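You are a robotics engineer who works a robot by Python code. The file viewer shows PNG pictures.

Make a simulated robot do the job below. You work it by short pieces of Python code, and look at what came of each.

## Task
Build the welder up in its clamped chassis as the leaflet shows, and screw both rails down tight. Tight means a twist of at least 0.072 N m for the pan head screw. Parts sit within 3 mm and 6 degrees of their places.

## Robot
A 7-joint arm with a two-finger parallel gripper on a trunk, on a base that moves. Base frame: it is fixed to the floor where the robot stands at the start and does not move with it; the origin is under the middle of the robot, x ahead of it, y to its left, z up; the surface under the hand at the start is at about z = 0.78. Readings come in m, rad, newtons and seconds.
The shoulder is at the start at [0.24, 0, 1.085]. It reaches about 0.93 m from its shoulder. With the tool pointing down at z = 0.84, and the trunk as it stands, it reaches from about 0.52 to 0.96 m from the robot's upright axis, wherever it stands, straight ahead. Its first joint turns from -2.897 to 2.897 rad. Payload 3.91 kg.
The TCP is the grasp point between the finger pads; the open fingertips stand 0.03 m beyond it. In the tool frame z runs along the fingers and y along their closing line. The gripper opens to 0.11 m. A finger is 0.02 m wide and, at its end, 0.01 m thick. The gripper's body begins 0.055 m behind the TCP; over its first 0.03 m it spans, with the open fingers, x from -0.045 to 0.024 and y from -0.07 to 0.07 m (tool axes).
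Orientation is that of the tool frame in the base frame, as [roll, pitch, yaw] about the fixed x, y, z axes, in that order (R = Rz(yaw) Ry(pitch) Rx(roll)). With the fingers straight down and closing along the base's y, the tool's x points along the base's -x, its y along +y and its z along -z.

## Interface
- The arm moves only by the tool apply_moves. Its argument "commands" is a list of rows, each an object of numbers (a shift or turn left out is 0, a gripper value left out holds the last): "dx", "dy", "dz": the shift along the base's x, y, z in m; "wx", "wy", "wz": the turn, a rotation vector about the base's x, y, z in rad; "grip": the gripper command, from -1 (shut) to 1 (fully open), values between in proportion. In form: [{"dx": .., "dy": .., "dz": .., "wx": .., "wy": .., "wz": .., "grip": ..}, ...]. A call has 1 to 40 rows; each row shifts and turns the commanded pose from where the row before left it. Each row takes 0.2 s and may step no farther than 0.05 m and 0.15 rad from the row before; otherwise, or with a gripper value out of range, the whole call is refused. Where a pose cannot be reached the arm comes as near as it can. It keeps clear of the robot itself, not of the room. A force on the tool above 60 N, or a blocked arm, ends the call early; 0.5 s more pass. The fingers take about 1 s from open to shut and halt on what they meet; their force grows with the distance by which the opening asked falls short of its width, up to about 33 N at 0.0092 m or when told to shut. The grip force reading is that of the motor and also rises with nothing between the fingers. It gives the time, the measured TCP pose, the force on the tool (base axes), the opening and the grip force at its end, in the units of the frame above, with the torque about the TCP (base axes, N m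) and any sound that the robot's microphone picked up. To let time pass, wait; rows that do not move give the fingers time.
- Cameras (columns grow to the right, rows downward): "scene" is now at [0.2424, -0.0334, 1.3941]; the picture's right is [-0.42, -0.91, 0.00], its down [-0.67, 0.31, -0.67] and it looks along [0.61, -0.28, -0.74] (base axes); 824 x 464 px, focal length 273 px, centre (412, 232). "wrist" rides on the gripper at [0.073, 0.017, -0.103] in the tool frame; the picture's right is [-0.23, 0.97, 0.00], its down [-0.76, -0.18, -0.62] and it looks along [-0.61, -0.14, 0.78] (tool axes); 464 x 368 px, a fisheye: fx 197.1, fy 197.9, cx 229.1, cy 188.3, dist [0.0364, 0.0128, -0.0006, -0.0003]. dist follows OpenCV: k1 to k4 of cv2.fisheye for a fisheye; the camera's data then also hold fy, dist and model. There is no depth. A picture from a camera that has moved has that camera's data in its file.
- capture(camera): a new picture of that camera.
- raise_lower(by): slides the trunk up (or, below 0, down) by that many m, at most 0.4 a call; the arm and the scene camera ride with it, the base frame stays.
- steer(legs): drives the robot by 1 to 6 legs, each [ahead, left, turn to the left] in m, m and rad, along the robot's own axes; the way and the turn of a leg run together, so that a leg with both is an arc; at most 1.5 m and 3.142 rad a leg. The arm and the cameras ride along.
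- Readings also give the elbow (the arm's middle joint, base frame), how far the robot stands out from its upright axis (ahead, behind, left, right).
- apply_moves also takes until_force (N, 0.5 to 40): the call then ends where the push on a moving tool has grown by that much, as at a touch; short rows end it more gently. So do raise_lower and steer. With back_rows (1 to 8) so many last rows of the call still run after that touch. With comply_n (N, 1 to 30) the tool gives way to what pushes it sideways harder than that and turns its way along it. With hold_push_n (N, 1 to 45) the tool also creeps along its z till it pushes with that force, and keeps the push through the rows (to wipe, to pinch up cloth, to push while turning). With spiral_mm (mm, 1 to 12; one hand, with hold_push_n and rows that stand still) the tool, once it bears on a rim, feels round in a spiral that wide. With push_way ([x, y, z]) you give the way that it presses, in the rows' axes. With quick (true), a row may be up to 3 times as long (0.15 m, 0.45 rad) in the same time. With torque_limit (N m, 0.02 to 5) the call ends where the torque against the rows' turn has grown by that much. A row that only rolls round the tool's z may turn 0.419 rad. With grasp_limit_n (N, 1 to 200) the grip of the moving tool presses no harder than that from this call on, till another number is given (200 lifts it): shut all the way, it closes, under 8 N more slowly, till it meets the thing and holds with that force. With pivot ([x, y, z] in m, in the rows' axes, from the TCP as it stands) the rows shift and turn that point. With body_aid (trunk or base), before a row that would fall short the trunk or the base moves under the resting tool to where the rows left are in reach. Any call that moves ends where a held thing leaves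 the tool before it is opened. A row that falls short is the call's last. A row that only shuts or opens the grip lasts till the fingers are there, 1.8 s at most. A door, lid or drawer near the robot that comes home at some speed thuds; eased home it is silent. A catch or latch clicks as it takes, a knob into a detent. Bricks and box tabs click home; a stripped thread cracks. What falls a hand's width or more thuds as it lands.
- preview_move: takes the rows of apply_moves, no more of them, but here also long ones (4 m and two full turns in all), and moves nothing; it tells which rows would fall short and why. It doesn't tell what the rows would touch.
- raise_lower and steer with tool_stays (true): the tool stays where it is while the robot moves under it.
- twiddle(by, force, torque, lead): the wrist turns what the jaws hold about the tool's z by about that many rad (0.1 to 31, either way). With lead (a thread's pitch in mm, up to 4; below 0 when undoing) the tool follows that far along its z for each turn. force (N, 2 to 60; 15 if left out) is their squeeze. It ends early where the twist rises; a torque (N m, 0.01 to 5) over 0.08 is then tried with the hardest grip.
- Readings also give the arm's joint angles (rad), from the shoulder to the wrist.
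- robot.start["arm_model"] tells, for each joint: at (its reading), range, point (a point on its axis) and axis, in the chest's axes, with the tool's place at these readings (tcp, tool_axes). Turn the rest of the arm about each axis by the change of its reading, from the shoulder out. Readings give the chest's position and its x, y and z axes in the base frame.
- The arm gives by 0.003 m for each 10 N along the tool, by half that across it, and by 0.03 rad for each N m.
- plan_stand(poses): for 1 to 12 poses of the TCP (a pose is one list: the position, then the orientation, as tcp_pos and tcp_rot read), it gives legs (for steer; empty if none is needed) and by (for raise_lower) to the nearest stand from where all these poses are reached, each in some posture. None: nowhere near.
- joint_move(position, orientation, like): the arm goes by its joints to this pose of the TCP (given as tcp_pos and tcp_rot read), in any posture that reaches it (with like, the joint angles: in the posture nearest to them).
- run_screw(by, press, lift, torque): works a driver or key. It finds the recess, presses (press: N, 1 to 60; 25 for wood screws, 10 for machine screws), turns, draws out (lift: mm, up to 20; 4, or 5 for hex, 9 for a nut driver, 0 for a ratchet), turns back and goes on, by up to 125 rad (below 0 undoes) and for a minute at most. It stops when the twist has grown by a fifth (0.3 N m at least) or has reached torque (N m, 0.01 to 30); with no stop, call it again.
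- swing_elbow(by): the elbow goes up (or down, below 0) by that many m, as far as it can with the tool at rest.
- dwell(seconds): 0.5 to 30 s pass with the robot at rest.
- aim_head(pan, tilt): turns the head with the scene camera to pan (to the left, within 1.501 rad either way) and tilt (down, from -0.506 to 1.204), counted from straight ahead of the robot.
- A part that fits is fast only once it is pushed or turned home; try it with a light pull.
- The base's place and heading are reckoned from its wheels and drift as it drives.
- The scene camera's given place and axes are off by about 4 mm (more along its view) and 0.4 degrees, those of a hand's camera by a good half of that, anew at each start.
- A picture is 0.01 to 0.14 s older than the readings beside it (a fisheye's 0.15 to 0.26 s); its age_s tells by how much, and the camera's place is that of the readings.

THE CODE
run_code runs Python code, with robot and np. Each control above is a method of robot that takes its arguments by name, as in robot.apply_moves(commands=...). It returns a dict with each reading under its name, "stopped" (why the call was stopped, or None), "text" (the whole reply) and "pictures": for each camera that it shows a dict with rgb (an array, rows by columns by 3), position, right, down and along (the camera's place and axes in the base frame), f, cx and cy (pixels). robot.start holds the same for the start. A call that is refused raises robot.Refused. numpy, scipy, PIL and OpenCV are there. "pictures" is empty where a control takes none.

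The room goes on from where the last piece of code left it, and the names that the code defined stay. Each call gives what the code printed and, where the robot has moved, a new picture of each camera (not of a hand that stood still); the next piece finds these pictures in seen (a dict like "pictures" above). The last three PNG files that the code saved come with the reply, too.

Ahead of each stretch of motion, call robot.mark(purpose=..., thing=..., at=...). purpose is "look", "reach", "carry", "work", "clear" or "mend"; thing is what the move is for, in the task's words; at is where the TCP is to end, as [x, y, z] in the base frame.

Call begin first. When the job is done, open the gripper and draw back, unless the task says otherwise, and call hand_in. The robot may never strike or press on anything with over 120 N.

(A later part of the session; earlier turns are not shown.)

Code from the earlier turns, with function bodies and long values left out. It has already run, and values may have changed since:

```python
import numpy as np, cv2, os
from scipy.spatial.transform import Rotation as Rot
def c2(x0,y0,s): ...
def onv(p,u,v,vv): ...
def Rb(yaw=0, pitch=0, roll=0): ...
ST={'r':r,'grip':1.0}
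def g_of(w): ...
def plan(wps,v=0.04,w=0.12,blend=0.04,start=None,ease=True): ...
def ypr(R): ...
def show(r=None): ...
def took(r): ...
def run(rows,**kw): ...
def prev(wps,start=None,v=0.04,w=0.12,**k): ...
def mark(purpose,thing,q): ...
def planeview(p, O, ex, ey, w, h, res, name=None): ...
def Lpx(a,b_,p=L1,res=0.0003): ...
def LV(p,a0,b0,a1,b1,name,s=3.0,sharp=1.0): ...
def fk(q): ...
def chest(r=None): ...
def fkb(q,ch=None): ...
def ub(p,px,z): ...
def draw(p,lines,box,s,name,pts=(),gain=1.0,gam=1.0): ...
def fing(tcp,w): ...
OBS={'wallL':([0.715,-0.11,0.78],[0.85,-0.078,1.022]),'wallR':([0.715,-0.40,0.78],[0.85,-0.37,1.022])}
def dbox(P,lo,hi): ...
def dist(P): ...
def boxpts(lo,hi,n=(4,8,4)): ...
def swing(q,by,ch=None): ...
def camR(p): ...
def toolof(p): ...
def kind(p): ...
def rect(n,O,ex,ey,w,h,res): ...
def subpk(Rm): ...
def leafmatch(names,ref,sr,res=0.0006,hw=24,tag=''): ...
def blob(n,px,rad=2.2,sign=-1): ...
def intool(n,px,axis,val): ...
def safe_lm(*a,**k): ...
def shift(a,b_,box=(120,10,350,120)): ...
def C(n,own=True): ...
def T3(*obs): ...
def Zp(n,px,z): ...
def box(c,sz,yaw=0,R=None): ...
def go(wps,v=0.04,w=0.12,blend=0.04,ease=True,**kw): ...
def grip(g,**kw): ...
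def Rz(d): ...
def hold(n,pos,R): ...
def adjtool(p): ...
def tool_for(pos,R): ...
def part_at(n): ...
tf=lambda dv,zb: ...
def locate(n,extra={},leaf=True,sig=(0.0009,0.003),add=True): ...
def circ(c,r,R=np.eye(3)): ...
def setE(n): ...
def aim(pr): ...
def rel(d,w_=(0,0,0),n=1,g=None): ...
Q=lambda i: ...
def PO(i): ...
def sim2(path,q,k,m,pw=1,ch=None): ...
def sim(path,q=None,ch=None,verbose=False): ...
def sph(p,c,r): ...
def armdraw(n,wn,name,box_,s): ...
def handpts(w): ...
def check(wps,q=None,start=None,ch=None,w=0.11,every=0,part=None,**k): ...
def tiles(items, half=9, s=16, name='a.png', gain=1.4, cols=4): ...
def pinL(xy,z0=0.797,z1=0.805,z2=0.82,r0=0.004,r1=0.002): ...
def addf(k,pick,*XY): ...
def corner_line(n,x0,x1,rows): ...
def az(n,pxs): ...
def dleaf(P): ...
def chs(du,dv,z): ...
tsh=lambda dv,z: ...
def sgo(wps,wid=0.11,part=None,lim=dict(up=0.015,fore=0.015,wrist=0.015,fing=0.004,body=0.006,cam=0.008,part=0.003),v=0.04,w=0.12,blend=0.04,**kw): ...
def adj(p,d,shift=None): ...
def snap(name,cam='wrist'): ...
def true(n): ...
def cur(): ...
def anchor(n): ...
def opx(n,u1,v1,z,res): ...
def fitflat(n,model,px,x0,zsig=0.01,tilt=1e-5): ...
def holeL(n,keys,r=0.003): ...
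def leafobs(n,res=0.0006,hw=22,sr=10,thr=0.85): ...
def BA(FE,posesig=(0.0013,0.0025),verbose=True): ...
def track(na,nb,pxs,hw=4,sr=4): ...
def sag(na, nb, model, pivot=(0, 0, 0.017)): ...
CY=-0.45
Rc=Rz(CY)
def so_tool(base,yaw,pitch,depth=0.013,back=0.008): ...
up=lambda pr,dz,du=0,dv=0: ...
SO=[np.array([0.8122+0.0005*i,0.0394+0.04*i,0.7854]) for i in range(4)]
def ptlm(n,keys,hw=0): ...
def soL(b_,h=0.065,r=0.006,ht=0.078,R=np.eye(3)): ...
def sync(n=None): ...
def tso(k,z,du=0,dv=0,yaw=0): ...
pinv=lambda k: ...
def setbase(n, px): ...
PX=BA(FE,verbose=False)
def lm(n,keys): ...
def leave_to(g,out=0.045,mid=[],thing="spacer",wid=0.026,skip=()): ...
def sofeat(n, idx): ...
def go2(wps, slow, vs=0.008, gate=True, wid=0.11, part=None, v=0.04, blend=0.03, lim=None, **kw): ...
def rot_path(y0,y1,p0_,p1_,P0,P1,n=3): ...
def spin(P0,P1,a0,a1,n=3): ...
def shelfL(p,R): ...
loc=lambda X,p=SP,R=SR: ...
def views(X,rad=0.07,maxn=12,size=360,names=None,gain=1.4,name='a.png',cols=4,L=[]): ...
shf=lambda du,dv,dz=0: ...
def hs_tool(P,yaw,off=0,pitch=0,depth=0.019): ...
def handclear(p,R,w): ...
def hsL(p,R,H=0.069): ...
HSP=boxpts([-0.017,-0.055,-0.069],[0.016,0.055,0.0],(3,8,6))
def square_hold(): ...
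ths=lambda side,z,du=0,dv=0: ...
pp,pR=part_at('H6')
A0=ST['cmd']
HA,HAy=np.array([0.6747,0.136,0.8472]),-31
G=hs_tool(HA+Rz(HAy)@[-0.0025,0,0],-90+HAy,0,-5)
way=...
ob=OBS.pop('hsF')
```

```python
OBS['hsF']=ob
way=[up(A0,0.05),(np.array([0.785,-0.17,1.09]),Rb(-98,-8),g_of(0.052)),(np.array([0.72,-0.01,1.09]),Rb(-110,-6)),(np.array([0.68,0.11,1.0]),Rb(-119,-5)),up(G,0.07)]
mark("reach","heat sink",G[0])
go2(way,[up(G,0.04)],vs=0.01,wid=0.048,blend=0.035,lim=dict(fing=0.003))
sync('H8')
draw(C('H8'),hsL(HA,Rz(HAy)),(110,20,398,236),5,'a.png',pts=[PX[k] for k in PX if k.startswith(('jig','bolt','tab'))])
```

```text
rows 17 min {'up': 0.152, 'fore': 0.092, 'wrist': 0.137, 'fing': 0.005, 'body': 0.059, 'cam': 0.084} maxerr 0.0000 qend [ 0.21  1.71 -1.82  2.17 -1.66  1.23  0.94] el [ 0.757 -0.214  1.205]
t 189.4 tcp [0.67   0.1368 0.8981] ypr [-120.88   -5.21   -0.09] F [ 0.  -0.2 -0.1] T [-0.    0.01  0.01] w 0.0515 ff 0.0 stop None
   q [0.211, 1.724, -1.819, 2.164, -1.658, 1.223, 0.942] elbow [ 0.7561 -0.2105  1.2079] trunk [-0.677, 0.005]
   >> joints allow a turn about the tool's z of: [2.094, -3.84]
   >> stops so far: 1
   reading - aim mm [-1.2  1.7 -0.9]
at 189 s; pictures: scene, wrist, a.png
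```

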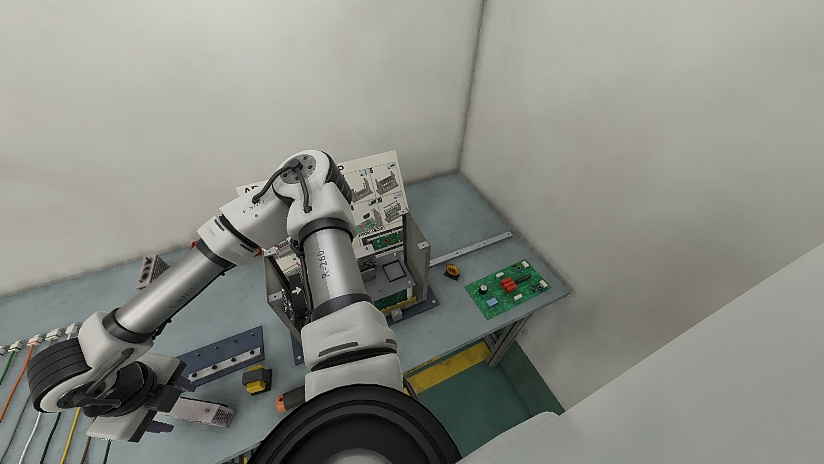

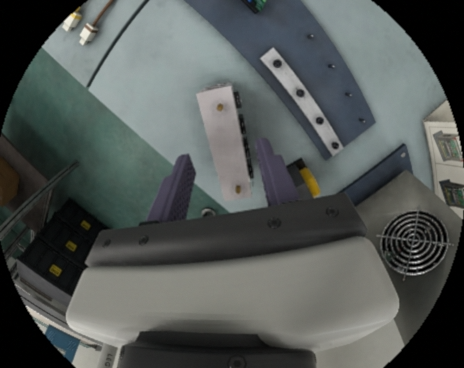

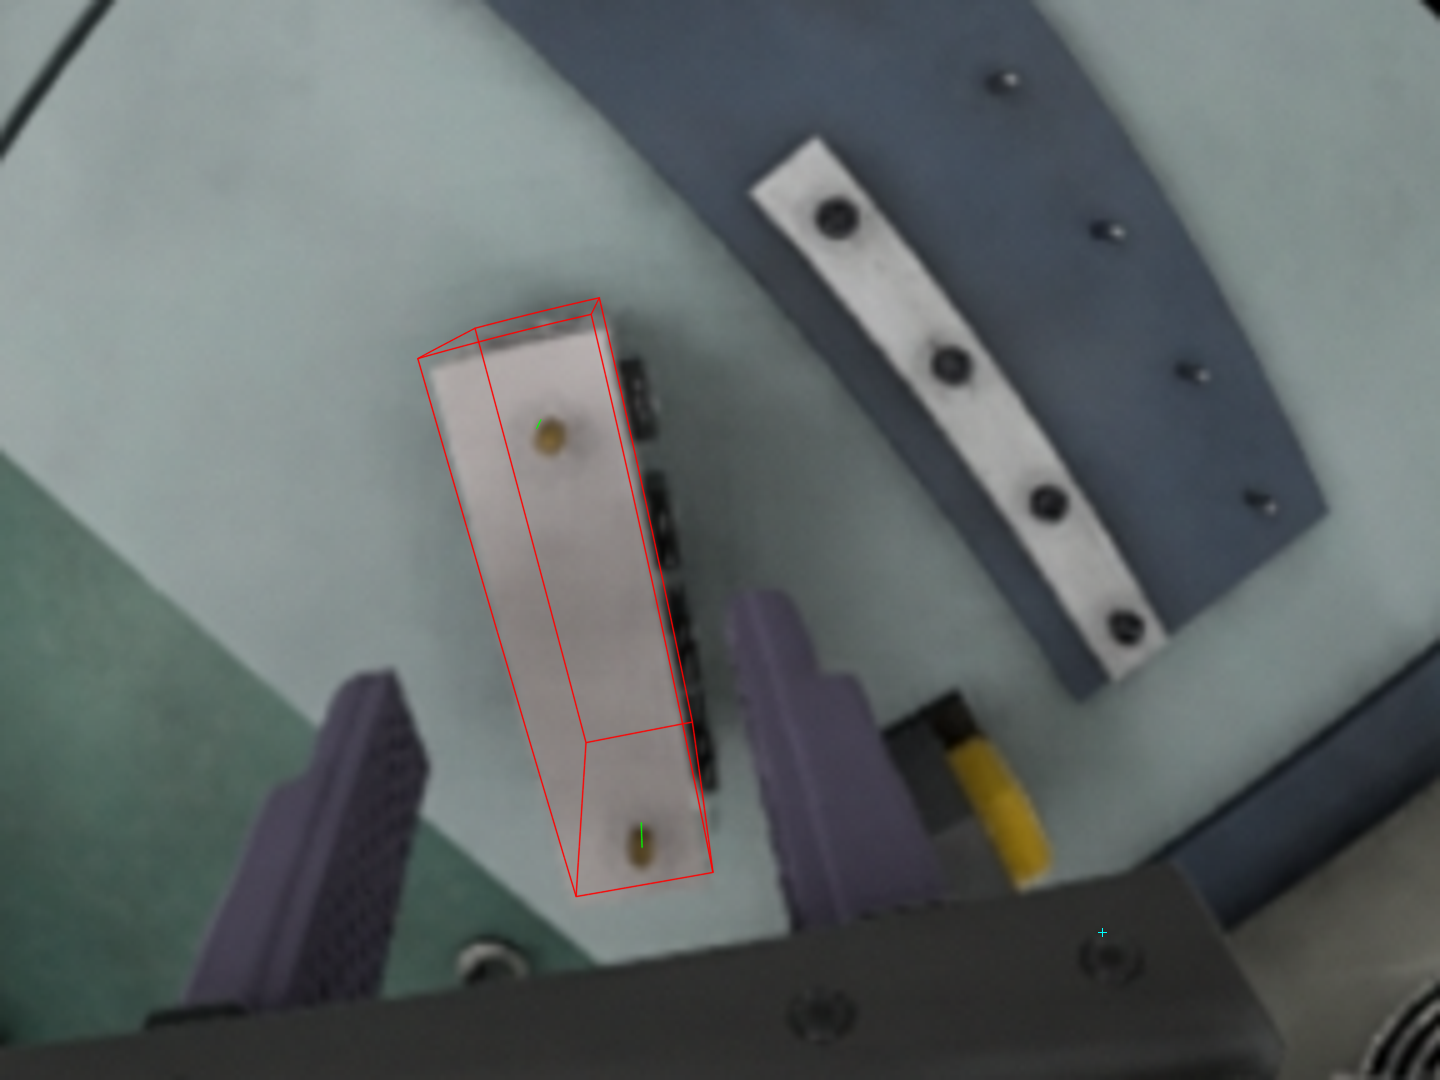

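```python
c=c2(110,20,5)
PX['so1b']=SO[0].copy(); PX['so2b']=SO[1].copy()
locate('H8',{'so4b':c(996,84),'so3b':c(1099,230),'so2b':c(1184,370),'so1b':c(1251,498)},leaf=False,add=False)
hp_,hR_=fitflat('H8',[[0,0.04,0.004],[0,-0.04,0.004],[-0.017,0.055,0],[0.012,0.055,0]],[c(549,436),c(641,847),c(429,369),c(598,327)],[*HA,HAy],zsig=0.001)
HA=hp_; HAy=np.degrees(np.arctan2(hR_[1,0],hR_[0,0]))
G=hs_tool(HA+hR_@[-0.0025,0,0],-90+HAy,0,-5); anchor('H8')
sgo([up(G,0.022),G],wid=0.052,v=0.01,blend=0.004)
grip(-1)
sync('H9')
draw(C('H9'),hsL(HA,Rz(HAy)),(150,30,390,220),6,'a.png',pts=[PX[k] for k in PX if k.startswith(('so'))and k.endswith('b')],gain=1.2)
```

```text
H8 leaf 0 rms 0.00 {'so4b': [0.02, -0.15], 'so3b': [-0.05, -0.04], 'so2b': [-0.07, -0.04], 'so1b': [0.08, 0.06]}
   tool [0.6721 0.1382 0.8986] [-120.9    -5.49   -0.01] corr mm [-0.1  2.1 -1.3] deg [ 0.22 -0.14  0.04] ('true-aim mm', array([ 0.9,  3.1, -0.3]), array([ 0.43, -0.25,  0.11]))
H8 pose [0.675  0.1361 0.8477] yaw -31.84 tilt [-0. -0.] res [-0.36  0.05  0.11 -0.29 -0.4  -0.04  0.65  0.22]
rows 6 min {'up': 0.131, 'fore': 0.063, 'wrist': 0.162, 'fing': 0.177, 'body': 0.128, 'cam': 0.215} maxerr 0.0001 qend [ 0.19  1.67 -1.9   2.14 -1.74  1.19  0.97] el [ 0.759 -0.207  1.184]
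t 191.0 tcp [0.6691 0.1335 0.8579] ypr [-121.97   -4.81   -0.03] F [-0.3  0.1  0.1] T [0.01 0.04 0.01] w 0.0515 ff 0.0 stop None
   q [0.197, 1.674, -1.902, 2.149, -1.74, 1.19, 0.976] elbow [ 0.7577 -0.2099  1.1842] trunk [-0.677, 0.005]
   >> joints allow a turn about the tool's z of: [2.094, -4.014]
   >> stops so far: 1
   reading - aim mm [-2.4 -1.7 -1.6] deg [-0.14  0.13 -0.13]
t 192.0 tcp [0.6691 0.1335 0.858 ] ypr [-121.97   -4.81   -0.03] F [ 0.4 -1.1 -0.4] T [-0.04  0.07  0.03] w 0.0286 ff 32.8 stop None
   q [0.197, 1.672, -1.902, 2.149, -1.74, 1.19, 0.976] elbow [ 0.7577 -0.2099  1.1842] trunk [-0.677, 0.005]
   >> mean force: [0.25, 0.17, 0.01]
   >> joints allow a turn about the tool's z of: [2.094, -4.014]
   >> stops so far: 1
at 192 s; pictures: scene, wrist, a.png
```

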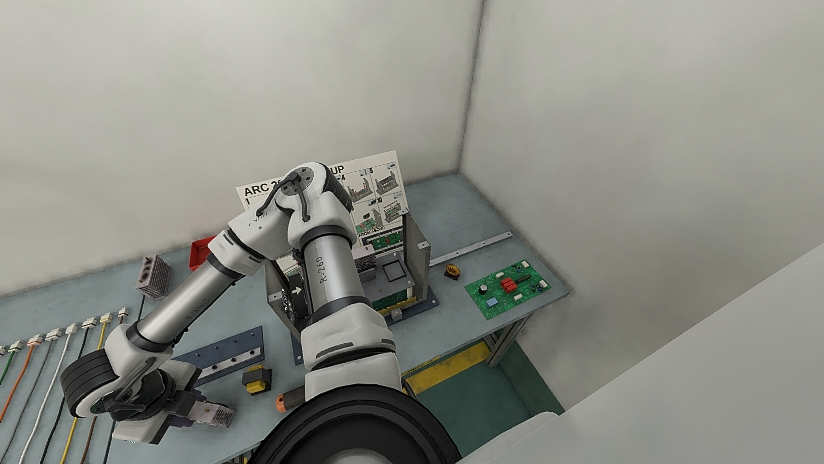

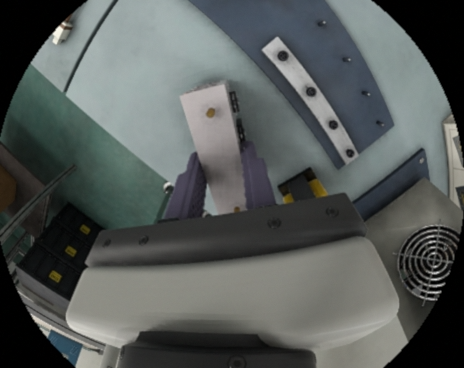

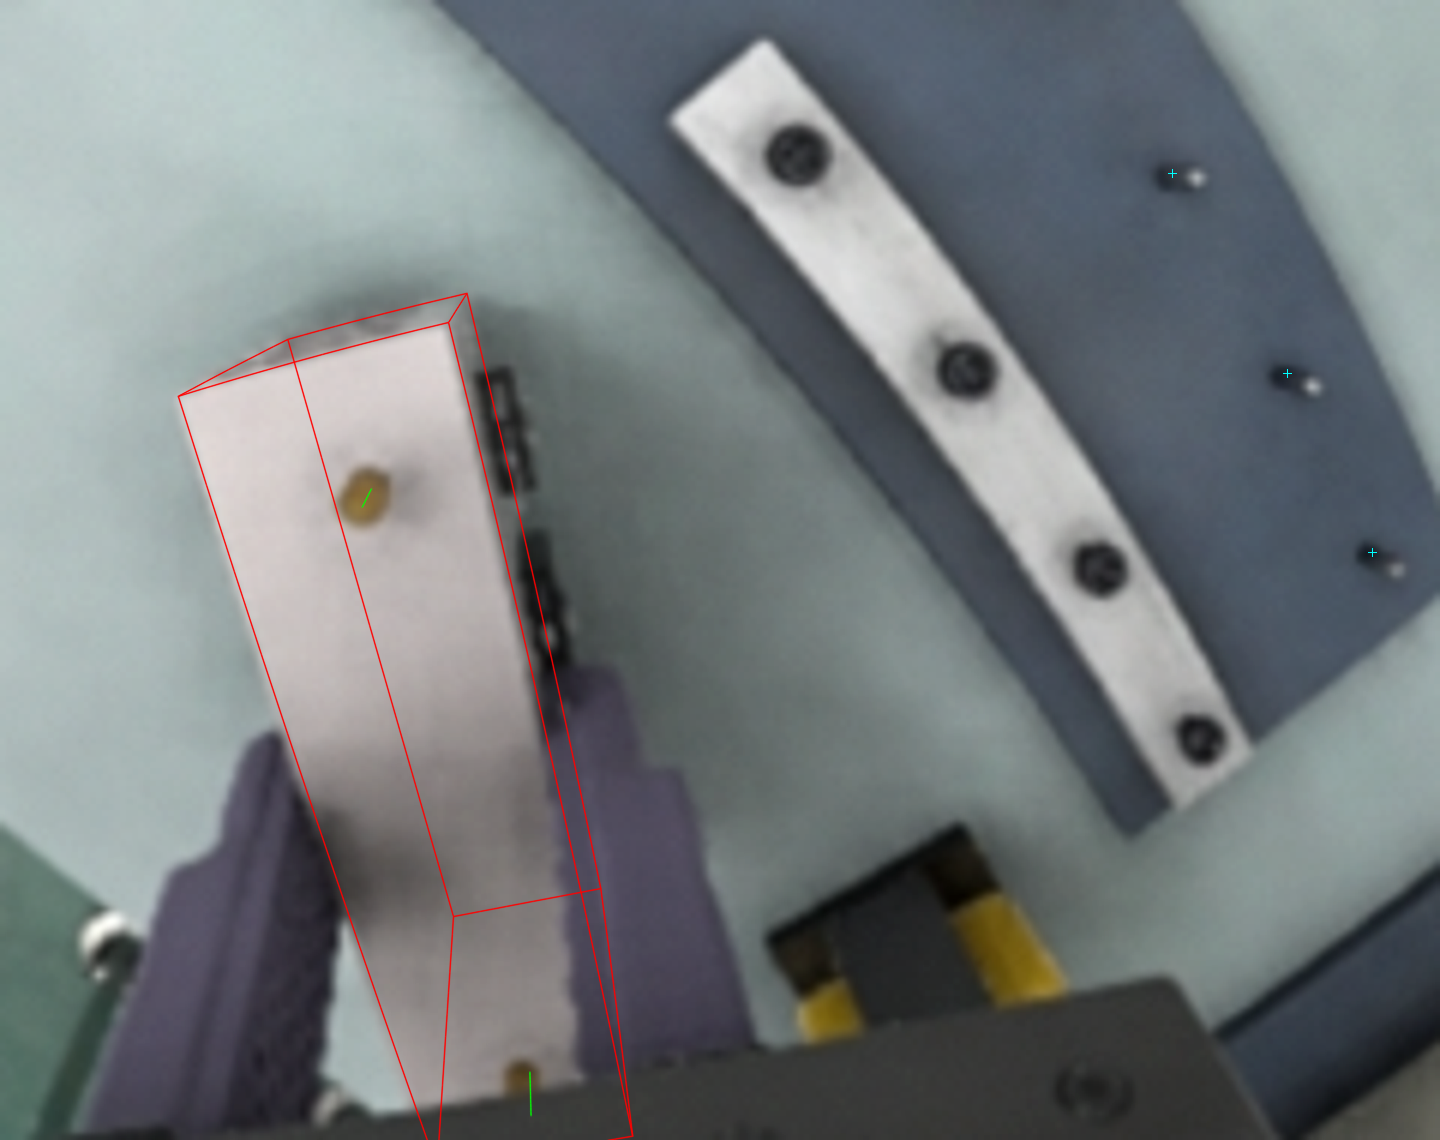

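```python
c=c2(150,30,6)
locate('H9',{'so3b':c(1169,177),'so2b':c(1283,377),'so1b':c(1369,555)},leaf=False,add=False)
hp_,hR_=fitflat('H9',[[0,0.04,0.004],[0,-0.04,0.0],[-0.017,0.055,0],[0.012,0.055,0]],[c(366,497),c(521,1077),c(181,396),c(447,322)],[*HA,HAy],zsig=0.001)
hold('H9',hp_,hR_); square_hold(); anchor('H9'); A0=ST['cmd']; print(ST['held'][0])
mark("carry","heat sink",ths(-1,0.953)[0])
way=[up(A0,0.04),tool_for([0.69,0.11,1.06],Rz(-55)),tool_for([0.715,0.03,1.125],Rz(-90)),tool_for([0.735,-0.09,1.13],Rz(-135)),tool_for([0.74,-0.215,1.115],Rz(-170)),ths(-1,1.06),ths(-1,0.995,du=-0.002)]
go2(way,[ths(-1,0.973)],vs=0.008,wid=0.029,part=HSP,blend=0.025,v=0.035)
sync('H10'); locate('H10',{},add=False); pp,pR=part_at('H10'); print(pp,ypr(pR),shf(-0.0394,0.0075))
draw(C('H10'),hsL(pp,pR)+shelfL(shf(0,0),Rc)+hsL(shf(0.0394,0.0075,0.071),Rc),(70,0,350,220),5,'a.png',gain=1.3)
```

```text
H9 leaf 0 rms 0.00 {'so3b': [-0.0, -0.06], 'so2b': [0.07, -0.03], 'so1b': [-0.04, 0.07]}
   tool [0.6712 0.1349 0.8593] [-122.06   -4.85    0.03] corr mm [-0.7  0.3 -0.9] deg [ 0.   -0.08 -0.06] ('true-aim mm', array([-0.3, -0.3, -0.1]), array([-0.15,  0.05, -0.22]))
H9 pose [0.6751 0.1366 0.8483] yaw -32.57 tilt [-0. -0.] res [ 0.02  0.1   0.11 -0.33 -0.56 -0.23  0.41  0.35]
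squared by deg [ 0.01  0.   -0.51]
[0.0026 0.0024 0.0113]
rows 29 min {'up': 0.139, 'fore': 0.074, 'wrist': 0.156, 'fing': 0.032, 'body': 0.074, 'cam': 0.073, 'part': 0.011} maxerr 0.0000 qend [ 1.32  1.73 -1.55  2.34 -1.48  1.55  2.61] el [ 0.528 -0.51   1.217]
t 198.8 tcp [ 0.7424 -0.241   0.983 ] ypr [89.63 -4.53  0.09] F [ 0.7  0.6 -2.9] T [ 0.04  0.01 -0.02] w 0.0286 ff 32.9 stop None
   q [1.325, 1.787, -1.585, 2.332, -1.464, 1.478, 2.588] elbow [ 0.5249 -0.5088  1.2376] trunk [-0.677, 0.005]
   >> joints allow a turn about the tool's z of: [0.349, -5.585]
   >> stops so far: 1
   reading - aim mm [-0.6 -3.  -1. ]
H10 leaf 35 rms 0.18 {}
   tool [ 0.7423 -0.2393  0.9856] [89.53 -4.33 -0.19] corr mm [-2.6  0.2  1. ] deg [ 0.16 -0.14 -0.08] ('true-aim mm', array([-0.7, -1.2,  1.6]), array([ 0.51, -0.2 , -0.  ]))
[ 0.7399 -0.2427  0.9745] [  -0.452     0.1911 -179.4852] [ 0.7406 -0.2416  0.8818]
at 199 s; pictures: scene, wrist, a.png
```

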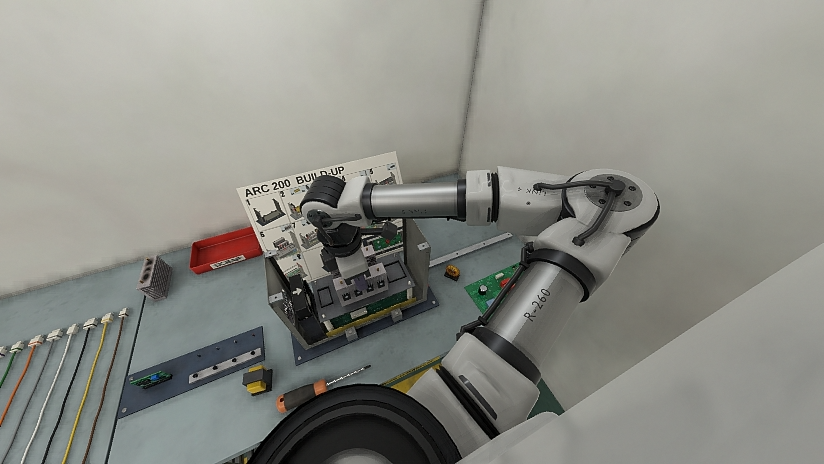

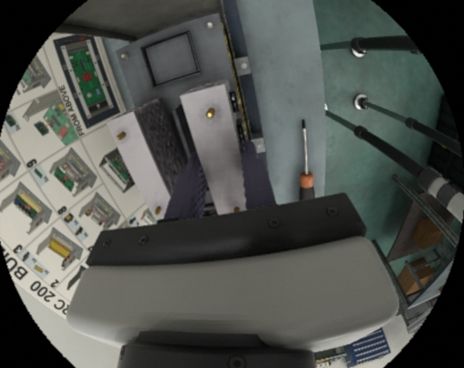

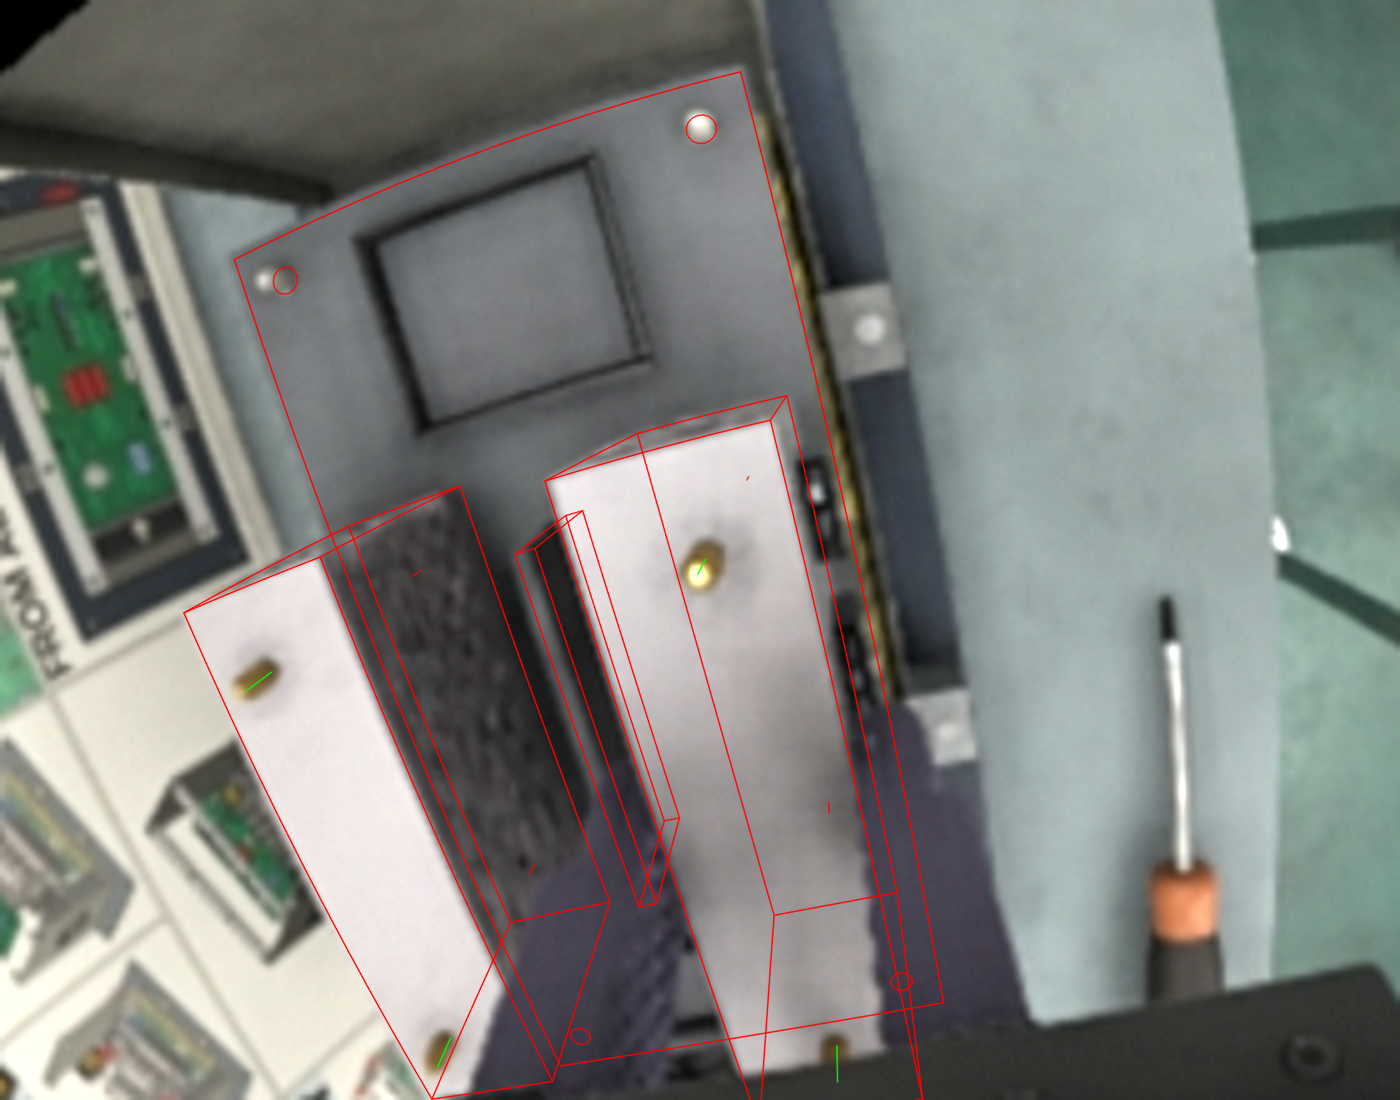

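```python
hp,hR=ST['held']; ST['held']=(hp,Rot.from_rotvec([0,0,np.radians(0.25)]).as_matrix()@hR)
anchor('H10')
r=go([ths(-1,0.966),ths(-1,0.944)],v=0.003,blend=0.0005,ease=False,until_force=8); ST['cmd']=None
sync('H11'); locate('H11',{},add=False); pp,pR=part_at('H11'); print(pp,ypr(pR),shf(-0.0394,0.0075))
draw(C('H11'),hsL(pp,pR)+shelfL(shf(0,0),Rc)+hsL(shf(0.0394,0.0075,0.071),Rc),(70,0,350,220),5,'a.png',gain=1.3)
```

```text
t 201.2 tcp [ 0.7424 -0.238   0.9651] ypr [89.75 -5.27  0.09] F [ 0.6 -0.8 -2.4] T [ 0.05 -0.05  0.  ] w 0.0286 ff 32.9 stop stopped in row 10: the force on the tool changed by as much as was asked; the commanded pose now lies on the row's line, as far along as the tool got
   q [1.3, 1.775, -1.639, 2.334, -1.515, 1.461, 2.613] elbow [ 0.5305 -0.5068  1.2362] trunk [-0.679, 0.004]
   >> joints allow a turn about the tool's z of: [0.349, -5.585]
   >> stops so far: 1
   >> stopped in row 10: the force on the tool changed by as much as was asked; the commanded pose now lies on the row's line, as far along as the tool got
H11 leaf 32 rms 0.10 {}
   tool [ 0.7432 -0.2373  0.9653] [89.71 -5.    0.01] corr mm [-2.   0.6 -0.7] deg [ 0.16 -0.01 -0.06] 
[ 0.7408 -0.2409  0.9543] [ -0.5426   0.013  179.847 ] [ 0.7406 -0.2416  0.8818]
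at 201 s; pictures: scene, wrist, a.png
```

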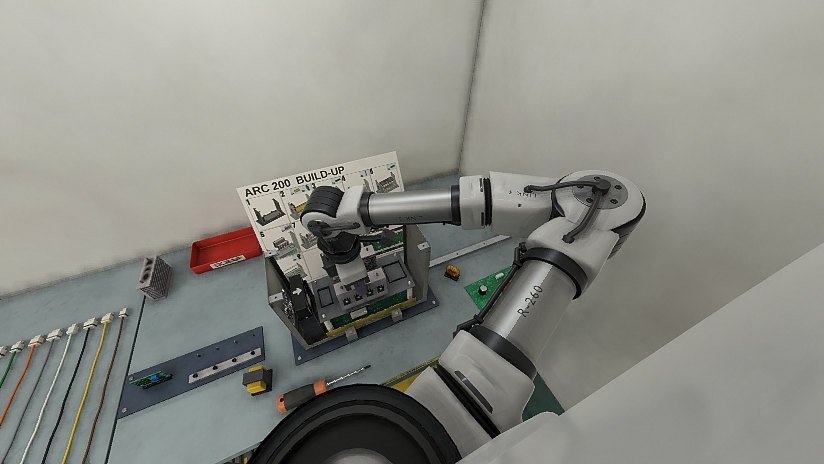

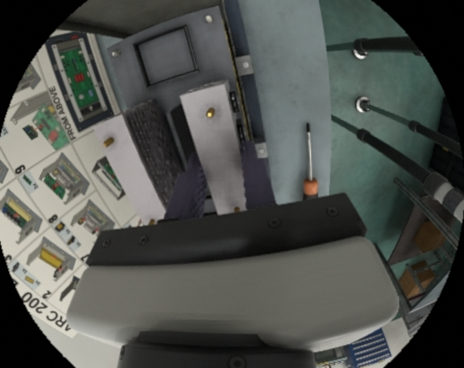

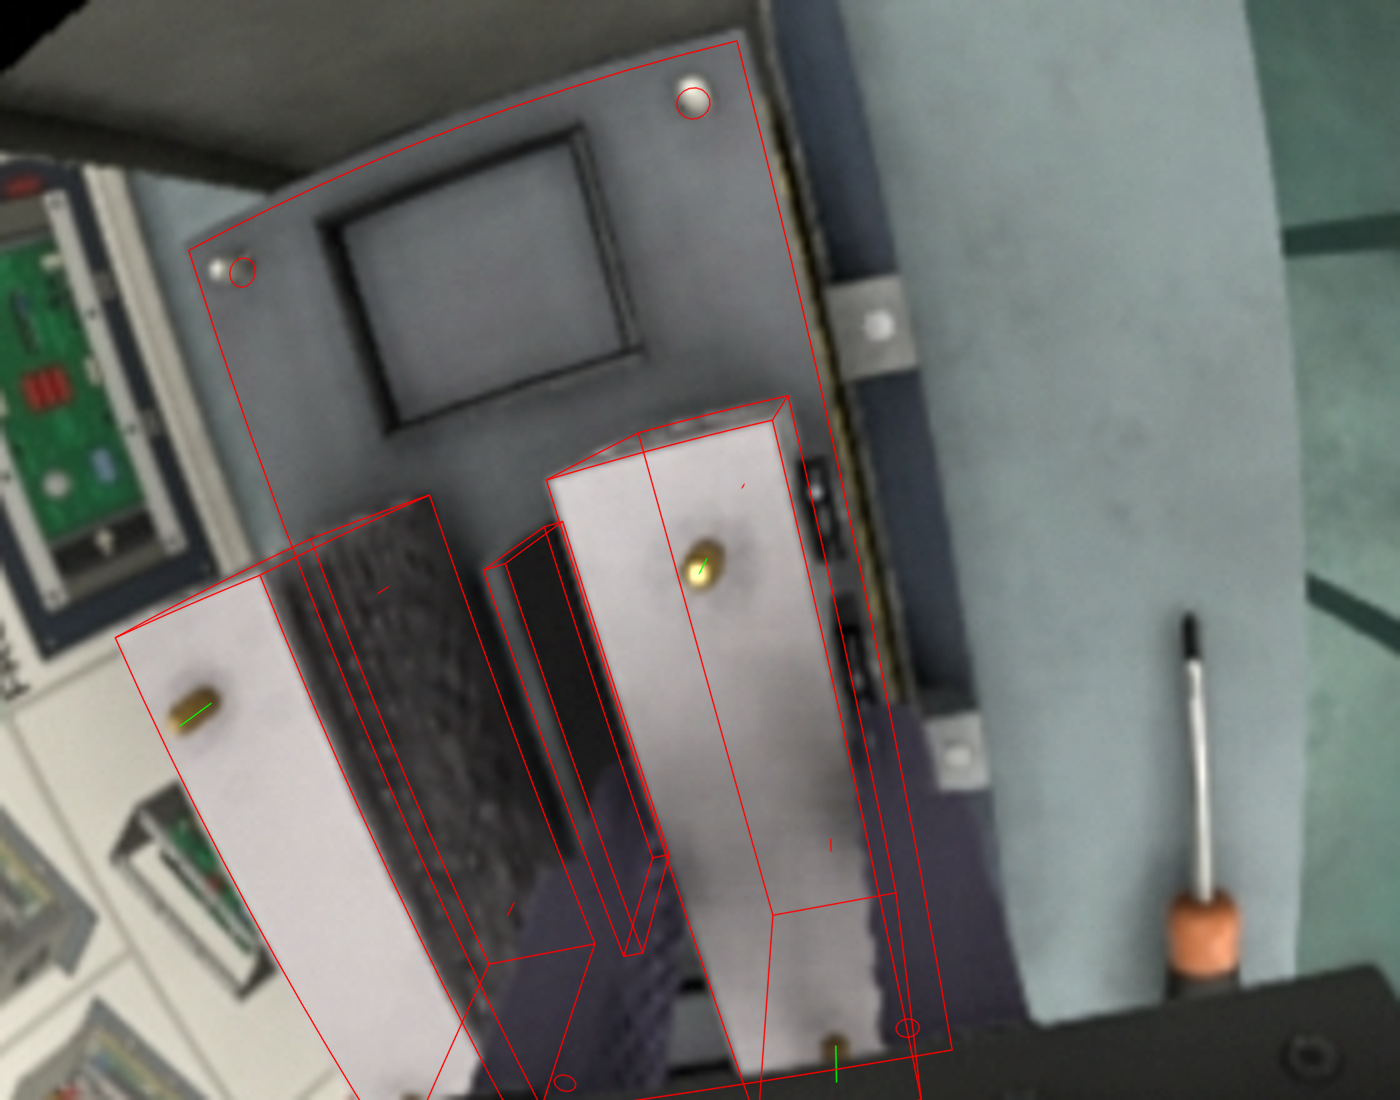

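```python
OBS['hsN']=([0.724,-0.297,0.88],[0.758,-0.186,0.962]); OBS['hsF']=([0.802,-0.298,0.88],[0.836,-0.187,0.962])
pkT=views([0.765,-0.503,0.795],rad=0.045,name='a.png'); pkX=views([0.69,0.03,0.80],rad=0.05,name='b.png',maxn=16,size=340)
```

```text
at 201 s; pictures: a.png, b.png
```

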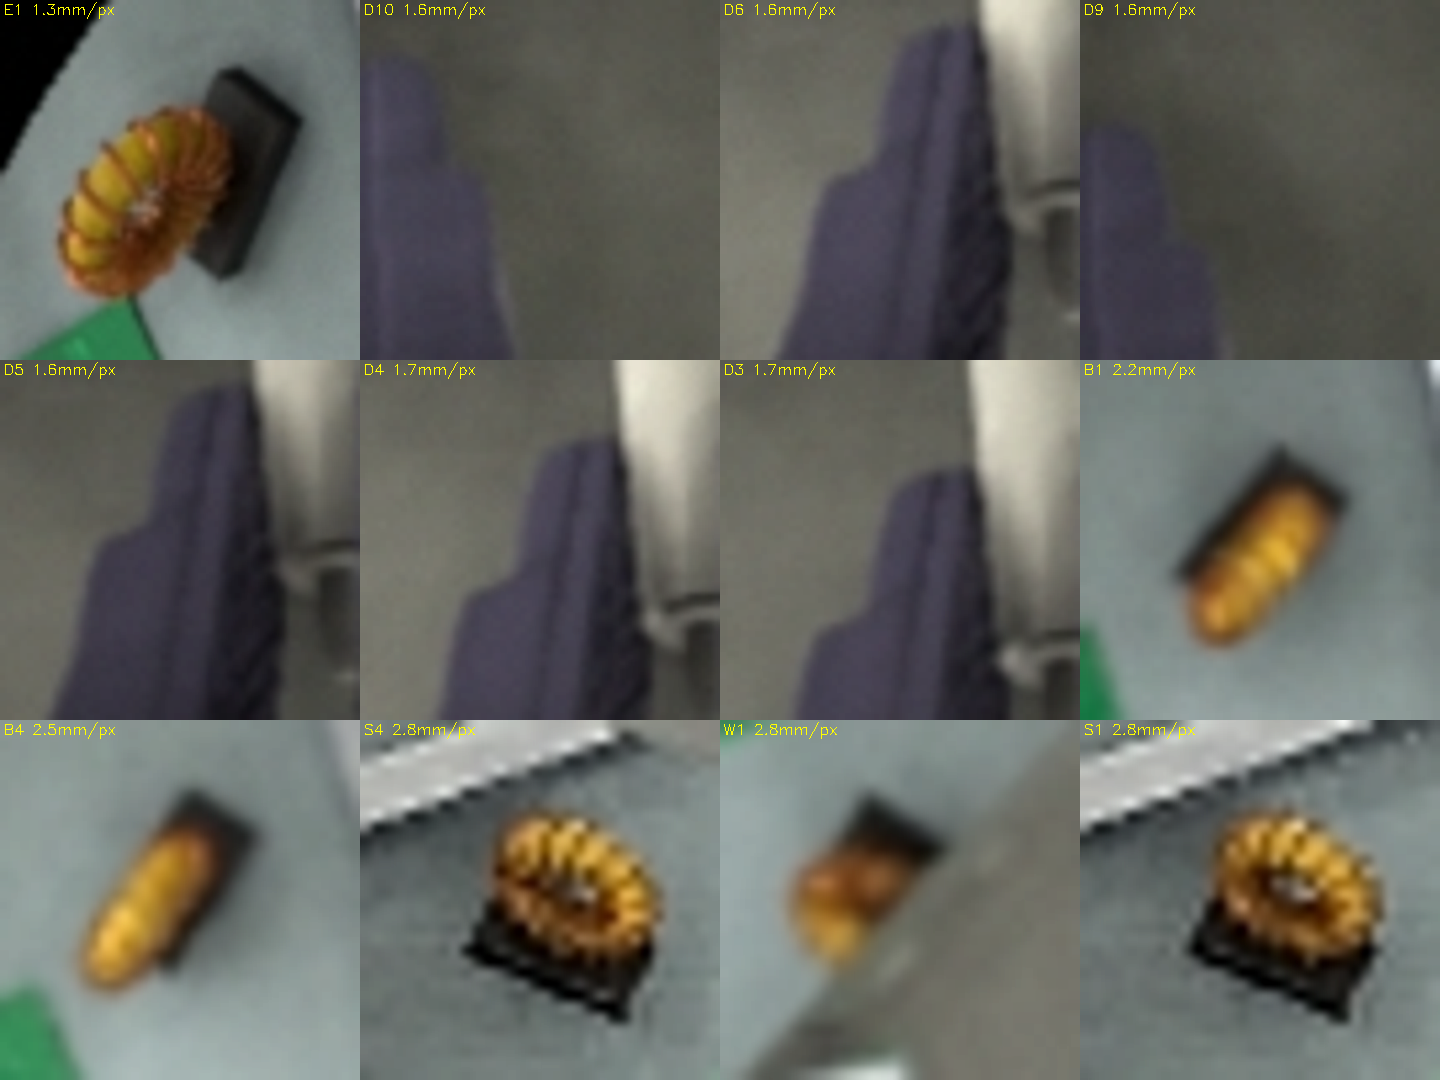

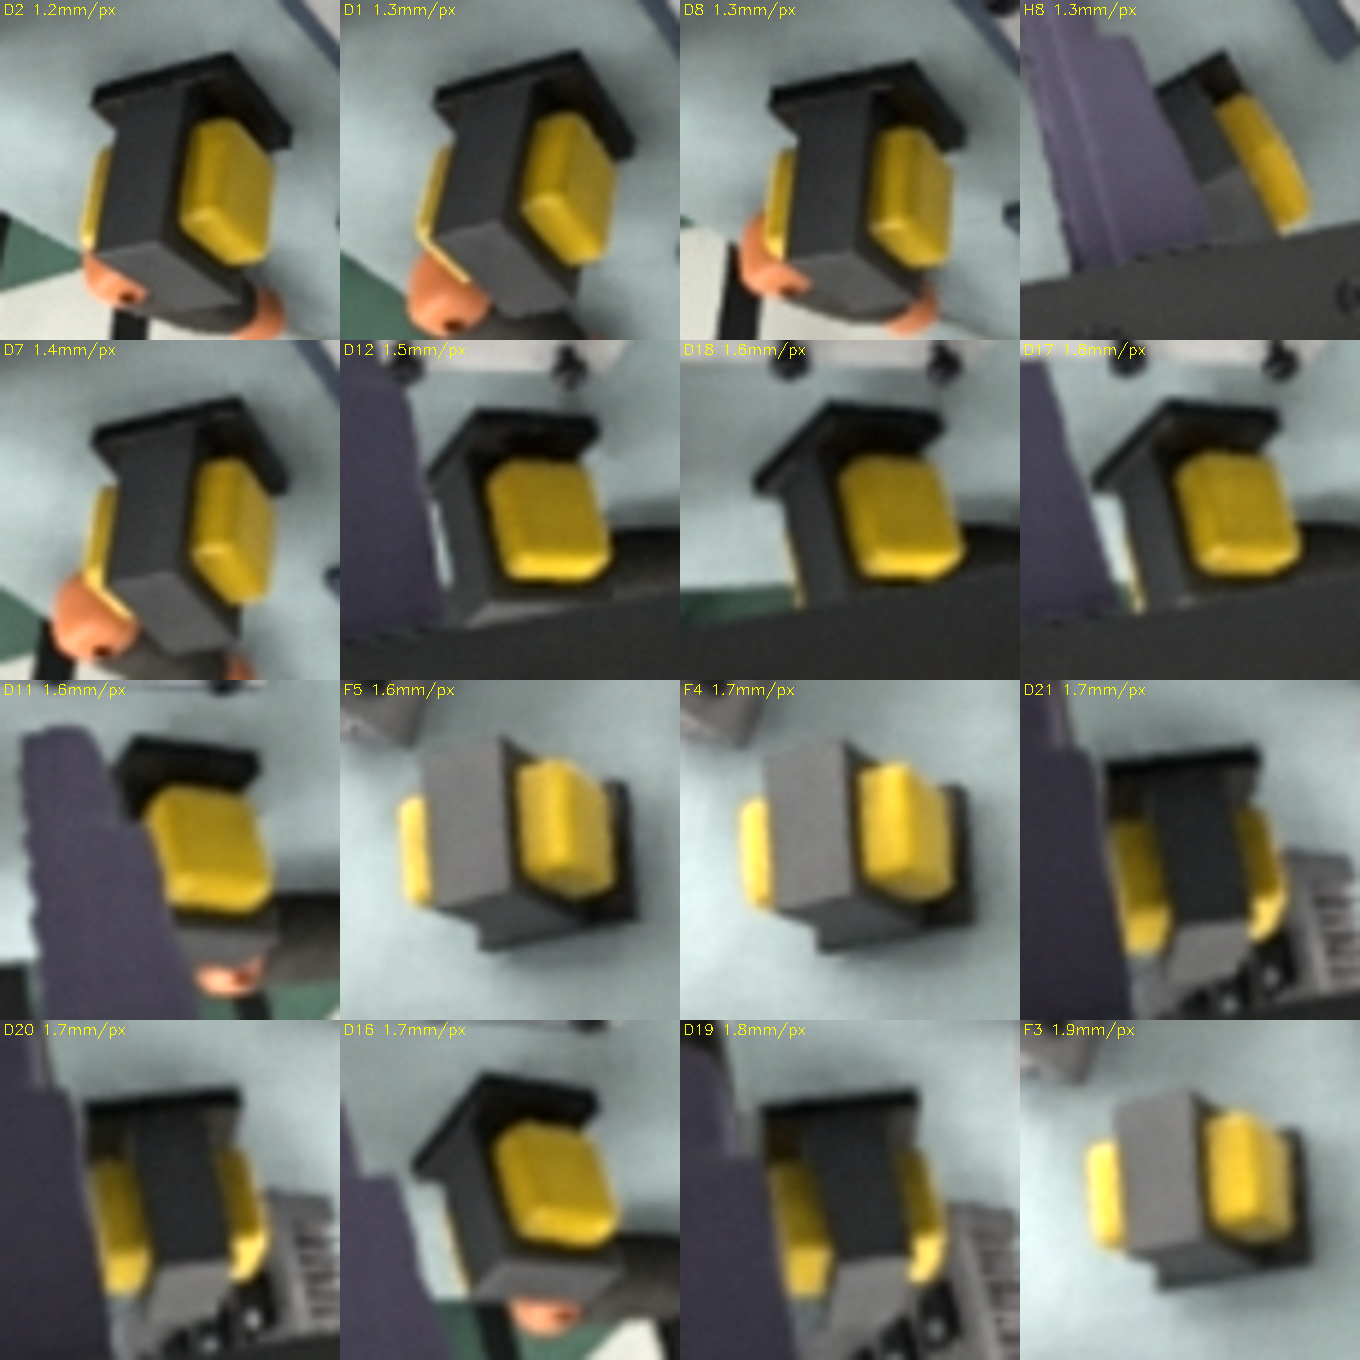

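```python
print('transformer')
x1=T3(*[pkX(*p) for p in [(232,51),(579,50),(915,62),(239,398),(476,409),(829,400),(484,1073),(1225,51)]])
x2=T3(*[pkX(*p) for p in [(92,91),(434,93),(769,94),(92,432),(753,482),(410,1162)]])
x3=T3(*[pkX(*p) for p in [(292,133),(634,141),(966,134),(598,419),(943,418),(636,917),(1106,762),(86,1102)]])
x4=T3(*[pkX(*p) for p in [(479,950),(1259,747),(241,1089),(819,951)]])
t1=T3(*[pkX(*p) for p in [(157,241),(500,220),(852,252),(166,569),(501,738),(1193,1092)]])
t2=T3(*[pkX(*p) for p in [(94,258),(439,240),(787,263),(107,584),(420,756)]])
t3=T3(*[pkX(*p) for p in [(508,888),(1177,926),(158,1265),(240,303)]])
t4=T3(*[pkX(*p) for p in [(431,905),(1247,920),(229,1259)]])
print('toroid')
h=c2(110,20,5)
o1=T3(pkT(236,67),pkT(1281,446),pkT(192,791),('H1',h(1105,680)),('H2',h(1161,736)))
o2=T3(pkT(302,120),pkT(1351,498),pkT(259,834))
o3=T3(pkT(1174,580),('H1',h(1008,789)),('H2',h(1048,861)))
print(Zp(*pkT(231,280),0.779))
oc=T3(pkT(147,203),pkT(573,888),pkT(1294,888),('H1',h(1121,796)))
c=c2(70,0,5)
for n,pxs in (('H11',[(580,125),(319,222),(389,434),(641,351)]),('H10',[(596,157),(356,238),(420,433),(653,358)])):
    print(n,[np.round(Rc.T@(Zp(n,c(*p),0.8875)-shf(0,0)),4).tolist() for p in pxs])
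c=c2(110,0,5)
for n,pxs in (('H5',[(405,254),(176,331),(211,456),(437,379)]),):
    print(n,[np.round(Rc.T@(Zp(n,c(*p),0.8875)-shf(0,0)),4).tolist() for p in pxs])
```

```text
transformer
[0.7184 0.0455 0.7801] [[-0.85, 0.04], [0.06, 0.01], [-0.36, -0.24], [0.21, -0.41], [0.89, -0.34], [0.14, 0.47], [0.0, 0.21], [0.06, -0.48]]
[0.6724 0.0508 0.7794] [[-0.25, -0.42], [0.41, -0.11], [-0.1, -0.69], [0.2, -0.15], [0.01, -0.07], [0.34, 0.97]]
[0.7117 0.0063 0.7797] [[-0.69, -0.31], [0.07, 0.72], [-0.5, -0.42], [0.37, -0.1], [-0.55, -0.49], [0.71, 1.09], [-0.04, 0.57], [-0.05, 0.63]]
[0.6656 0.0157 0.7781] [[1.48, -0.25], [1.04, 0.42], [0.66, 0.14], [0.38, 0.04]]
[0.705  0.0467 0.831 ] [[-0.62, -0.09], [-0.32, 0.28], [-0.21, -0.76], [1.34, 0.39], [0.17, -0.03], [-0.45, -0.06]]
[0.6864 0.0493 0.8323] [[-0.31, -0.16], [-1.22, 0.33], [-0.15, -0.08], [-0.12, 0.83], [1.61, 0.28]]
[0.7001 0.008  0.8313] [[1.15, 0.74], [0.41, 0.42], [0.22, 0.62], [-0.5, -0.74]]
[0.6806 0.0129 0.8307] [[1.6, -0.2], [0.83, 0.14], [0.47, 0.34]]
toroid
[ 0.7718 -0.4823  0.779 ] [[-1.87, -0.17], [-0.78, -0.23], [1.41, 1.76], [-0.13, -1.8], [0.31, -1.13]]
[ 0.7844 -0.4976  0.7774] [[-1.53, -1.79], [-1.24, -0.94], [1.8, 1.56]]
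[ 0.7392 -0.5102  0.7773] [[0.14, -0.22], [-0.41, -0.05], [0.24, 0.48]]
[ 0.7517 -0.5255  0.779 ]
[ 0.7626 -0.5053  0.8054] [[-0.03, 1.32], [-0.3, 0.08], [-0.34, 0.05], [-0.06, 0.29]]
H11 [[-0.0273, -0.1059, 0.0057], [0.0254, -0.1065, 0.0057], [0.0249, -0.0618, 0.0057], [-0.0272, -0.0618, 0.0057]]
H10 [[-0.0264, -0.1045, 0.0057], [0.026, -0.1062, 0.0057], [0.0258, -0.0616, 0.0057], [-0.0267, -0.0615, 0.0057]]
H5 [[0.025, 0.1052, 0.0057], [-0.0236, 0.1062, 0.0057], [-0.0239, 0.0791, 0.0057], [0.0249, 0.0796, 0.0057]]
at 201 s; pictures: none, as the robot has not moved
```

```python
TO,TOy=np.array([0.7618,-0.5039,0.7785]),40.5      # base bottom centre; x axis = long side
XF,XFy=np.array([0.692,0.0296,0.7785]),-8.5
def pt_tool(P,yaw,pitch,back=0.012):
    R=Rb(yaw,pitch); return np.array(P)-(0.03-back)*R[:,2],R
for pit in (8,14,20):
    print('pitch',pit)
    g=pt_tool(TO+[0,0,0.027],-270+TOy,pit); print(' toroid pick',handclear(*g,0.062))
    g=pt_tool(shf(0.0005,0.092,0.027),-270+CY if abs(CY)>0.1 else -270.45,pit); print(' toroid place',g[0],handclear(*g,0.056),handclear(g[0]+[0,0,0.03],g[1],0.056),handclear(g[0]+[0,0,0.07],g[1],0.056))
    g=pt_tool(shf(-0.0007,-0.0835,0.035),-90.45,pit); print(' trafo place',g[0],handclear(*g,0.056),handclear(g[0]+[0,0,0.03],g[1],0.056),handclear(g[0]+[0,0,0.07],g[1],0.056))
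anchor('H11'); A0=ST['cmd']
G=pt_tool(TO+[0,0,0.027],-270+TOy,16)
way=[up(A0,0.05),(np.array([0.75,-0.30,1.09]),Rb(-262,2),g_of(0.064)),(np.array([0.765,-0.47,1.09]),Rb(-242,10)),(np.array([0.772,-0.52,0.98]),Rb(-231,15)),up(G,0.075)]
ob=OBS.pop('hsN'); check(way+[up(G,0.045),G],w=0.05,blend=0.035,every=2); OBS['hsN']=ob
```

```text
pitch 8
 toroid pick {'fing': 0.0668, 'body': 0.0333, 'cam': 0.141}
 toroid place [ 0.7811 -0.1599  0.9266] {'fing': 0.0025, 'body': 0.0157, 'cam': 0.0425} {'fing': 0.0145, 'body': 0.019, 'cam': 0.0725} {'fing': 0.0209, 'body': 0.0375, 'cam': 0.1103}
 trafo place [ 0.7786 -0.3304  0.9346] {'fing': 0.0105, 'body': 0.0055, 'cam': 0.0505} {'fing': 0.0217, 'body': 0.0043, 'cam': 0.0805} {'fing': 0.0292, 'body': 0.0406, 'cam': 0.1205}
pitch 14
 toroid pick {'fing': 0.068, 'body': 0.0397, 'cam': 0.1459}
 toroid place [ 0.7811 -0.1618  0.9263] {'fing': 0.0017, 'body': 0.0118, 'cam': 0.0298} {'fing': 0.0113, 'body': 0.0274, 'cam': 0.0598} {'fing': 0.0221, 'body': 0.0449, 'cam': 0.0965}
 trafo place [ 0.7786 -0.3285  0.9343] {'fing': 0.0097, 'body': 0.0173, 'cam': 0.0378} {'fing': 0.0194, 'body': 0.0131, 'cam': 0.0678} {'fing': 0.0303, 'body': 0.0453, 'cam': 0.1078}
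pitch 20
 toroid pick {'fing': 0.068, 'body': 0.0463, 'cam': 0.1452}
 toroid place [ 0.7811 -0.1636  0.9257] {'fing': 0.0, 'body': 0.0072, 'cam': 0.0162} {'fing': 0.0085, 'body': 0.0361, 'cam': 0.0462} {'fing': 0.0228, 'body': 0.0523, 'cam': 0.0843}
 trafo place [ 0.7786 -0.3267  0.9337] {'fing': 0.0069, 'body': 0.0152, 'cam': 0.0242} {'fing': 0.017, 'body': 0.0221, 'cam': 0.0542} {'fing': 0.0315, 'body': 0.0505, 'cam': 0.0942}
0 [ 0.7432 -0.2373  0.9808] [ 1.31  1.79 -1.59  2.33 -1.47  1.48  2.6 ] el [ 0.528 -0.505  1.241] err 0.0000 {'fing': 0.018}
2 [ 0.7457 -0.26    1.0424] [ 1.41  1.82 -1.42  2.28 -1.31  1.55  2.42] el [ 0.495 -0.512  1.257] err 0.0000 {'fing': 0.04}
4 [ 0.7514 -0.3162  1.0879] [ 1.52  1.78 -1.31  2.15 -1.21  1.65  2.08] el [ 0.454 -0.524  1.246] err 0.0000 {}
6 [ 0.7582 -0.3926  1.09  ] [ 1.59  1.73 -1.32  1.97 -1.22  1.73  1.69] el [ 0.431 -0.53   1.227] err 0.0000 {'fing': 0.032}
8 [ 0.7647 -0.4648  1.0821] [ 1.6   1.72 -1.38  1.76 -1.22  1.77  1.31] el [ 0.427 -0.532  1.222] err 0.0000 {'fing': 0.037}
10 [ 0.7695 -0.502   1.0195] [ 1.58  1.67 -1.52  1.64 -1.27  1.73  1.06] el [ 0.435 -0.534  1.201] err 0.0000 {}
12 [ 0.7691 -0.5149  0.9463] [ 1.56  1.6  -1.65  1.58 -1.33  1.66  0.92] el [ 0.444 -0.535  1.171] err 0.0000 {}
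14 [ 0.765  -0.5077  0.8709] [ 1.55  1.51 -1.75  1.58 -1.42  1.57  0.89] el [ 0.446 -0.533  1.133] err 0.0000 {}
16 [ 0.765  -0.5077  0.8228] [ 1.53  1.44 -1.8   1.53 -1.47  1.51  0.87] el [ 0.452 -0.53   1.108] err 0.0000 {}
rows 17 min {'up': 0.202, 'fore': 0.112, 'wrist': 0.107, 'fing': 0.018, 'body': 0.042, 'cam': 0.065} maxerr 0.0001 qend [ 1.53  1.44 -1.8   1.53 -1.47  1.51  0.87] el [ 0.452 -0.53   1.108]
at 201 s; pictures: none, as the robot has not moved
```

```python
OBS['shelf']=([0.721,-0.365,0.879],[0.838,-0.134,0.884])
G=pt_tool(TO+[0,0,0.027],-270+TOy,10)
way=[up(A0,0.05),(np.array([0.75,-0.30,1.09]),Rb(-262,2),g_of(0.064)),(np.array([0.765,-0.47,1.09]),Rb(-242,8)),(np.array([0.772,-0.52,0.98]),Rb(-231,10)),up(G,0.08)]
mark("clear","heat sink",A0[0]+[0,0,0.05])
grip(g_of(0.044))
mark("reach","toroid",G[0])
go2(way,[up(G,0.05)],vs=0.01,wid=0.046,blend=0.035,lim=dict(fing=0.002))
sync('T1')
def torL(p,R,rz=0.027,r=0.021):
    ring=lambda y:[p+R@[r*np.cos(a),y,rz+r*np.sin(a)] for a in np.linspace(0,2*np.pi,25)]
    return box(p+R@[0,0,0.002],[0.043,0.02,0.004],R=R)+[(ring(0),(0,255,0))]
draw(C('T1'),torL(TO,Rz(TOy)),(150,50,310,190),8,'a.png',gain=1.3)
```

```text
t 202.0 tcp [ 0.7432 -0.2371  0.9639] ypr [89.75 -5.27  0.02] F [ 0.3 -1.5  0.6] T [ 0.01  0.04 -0.03] w 0.0438 ff 0.1 stop None
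   q [1.3, 1.775, -1.639, 2.337, -1.515, 1.461, 2.616] elbow [ 0.5305 -0.5068  1.2362] trunk [-0.679, 0.004]
   >> mean force: [-0.08, -0.33, -0.82]
   >> joints allow a turn about the tool's z of: [0.349, -5.585]
   >> stops so far: 1
rows 16 min {'up': 0.201, 'fore': 0.103, 'wrist': 0.098, 'fing': 0.004, 'body': 0.035, 'cam': 0.064} maxerr 0.0001 qend [ 1.6   1.5  -1.73  1.67 -1.51  1.52  0.95] el [ 0.43  -0.535  1.132]
t 206.1 tcp [ 0.7625 -0.5077  0.873 ] ypr [130.94   9.85  -0.09] F [-0.3 -0.4 -0.3] T [ 0.02  0.   -0.03] w 0.0636 ff 0.1 stop None
   q [1.602, 1.457, -1.693, 1.67, -1.555, 1.562, 0.944] elbow [ 0.4284 -0.5335  1.1193] trunk [-0.679, 0.004]
   >> joints allow a turn about the tool's z of: [2.094, -3.84]
   >> stops so far: 1
   reading - aim mm [-1.4 -1.4 -0.2]
at 206 s; pictures: scene, wrist, a.png
```

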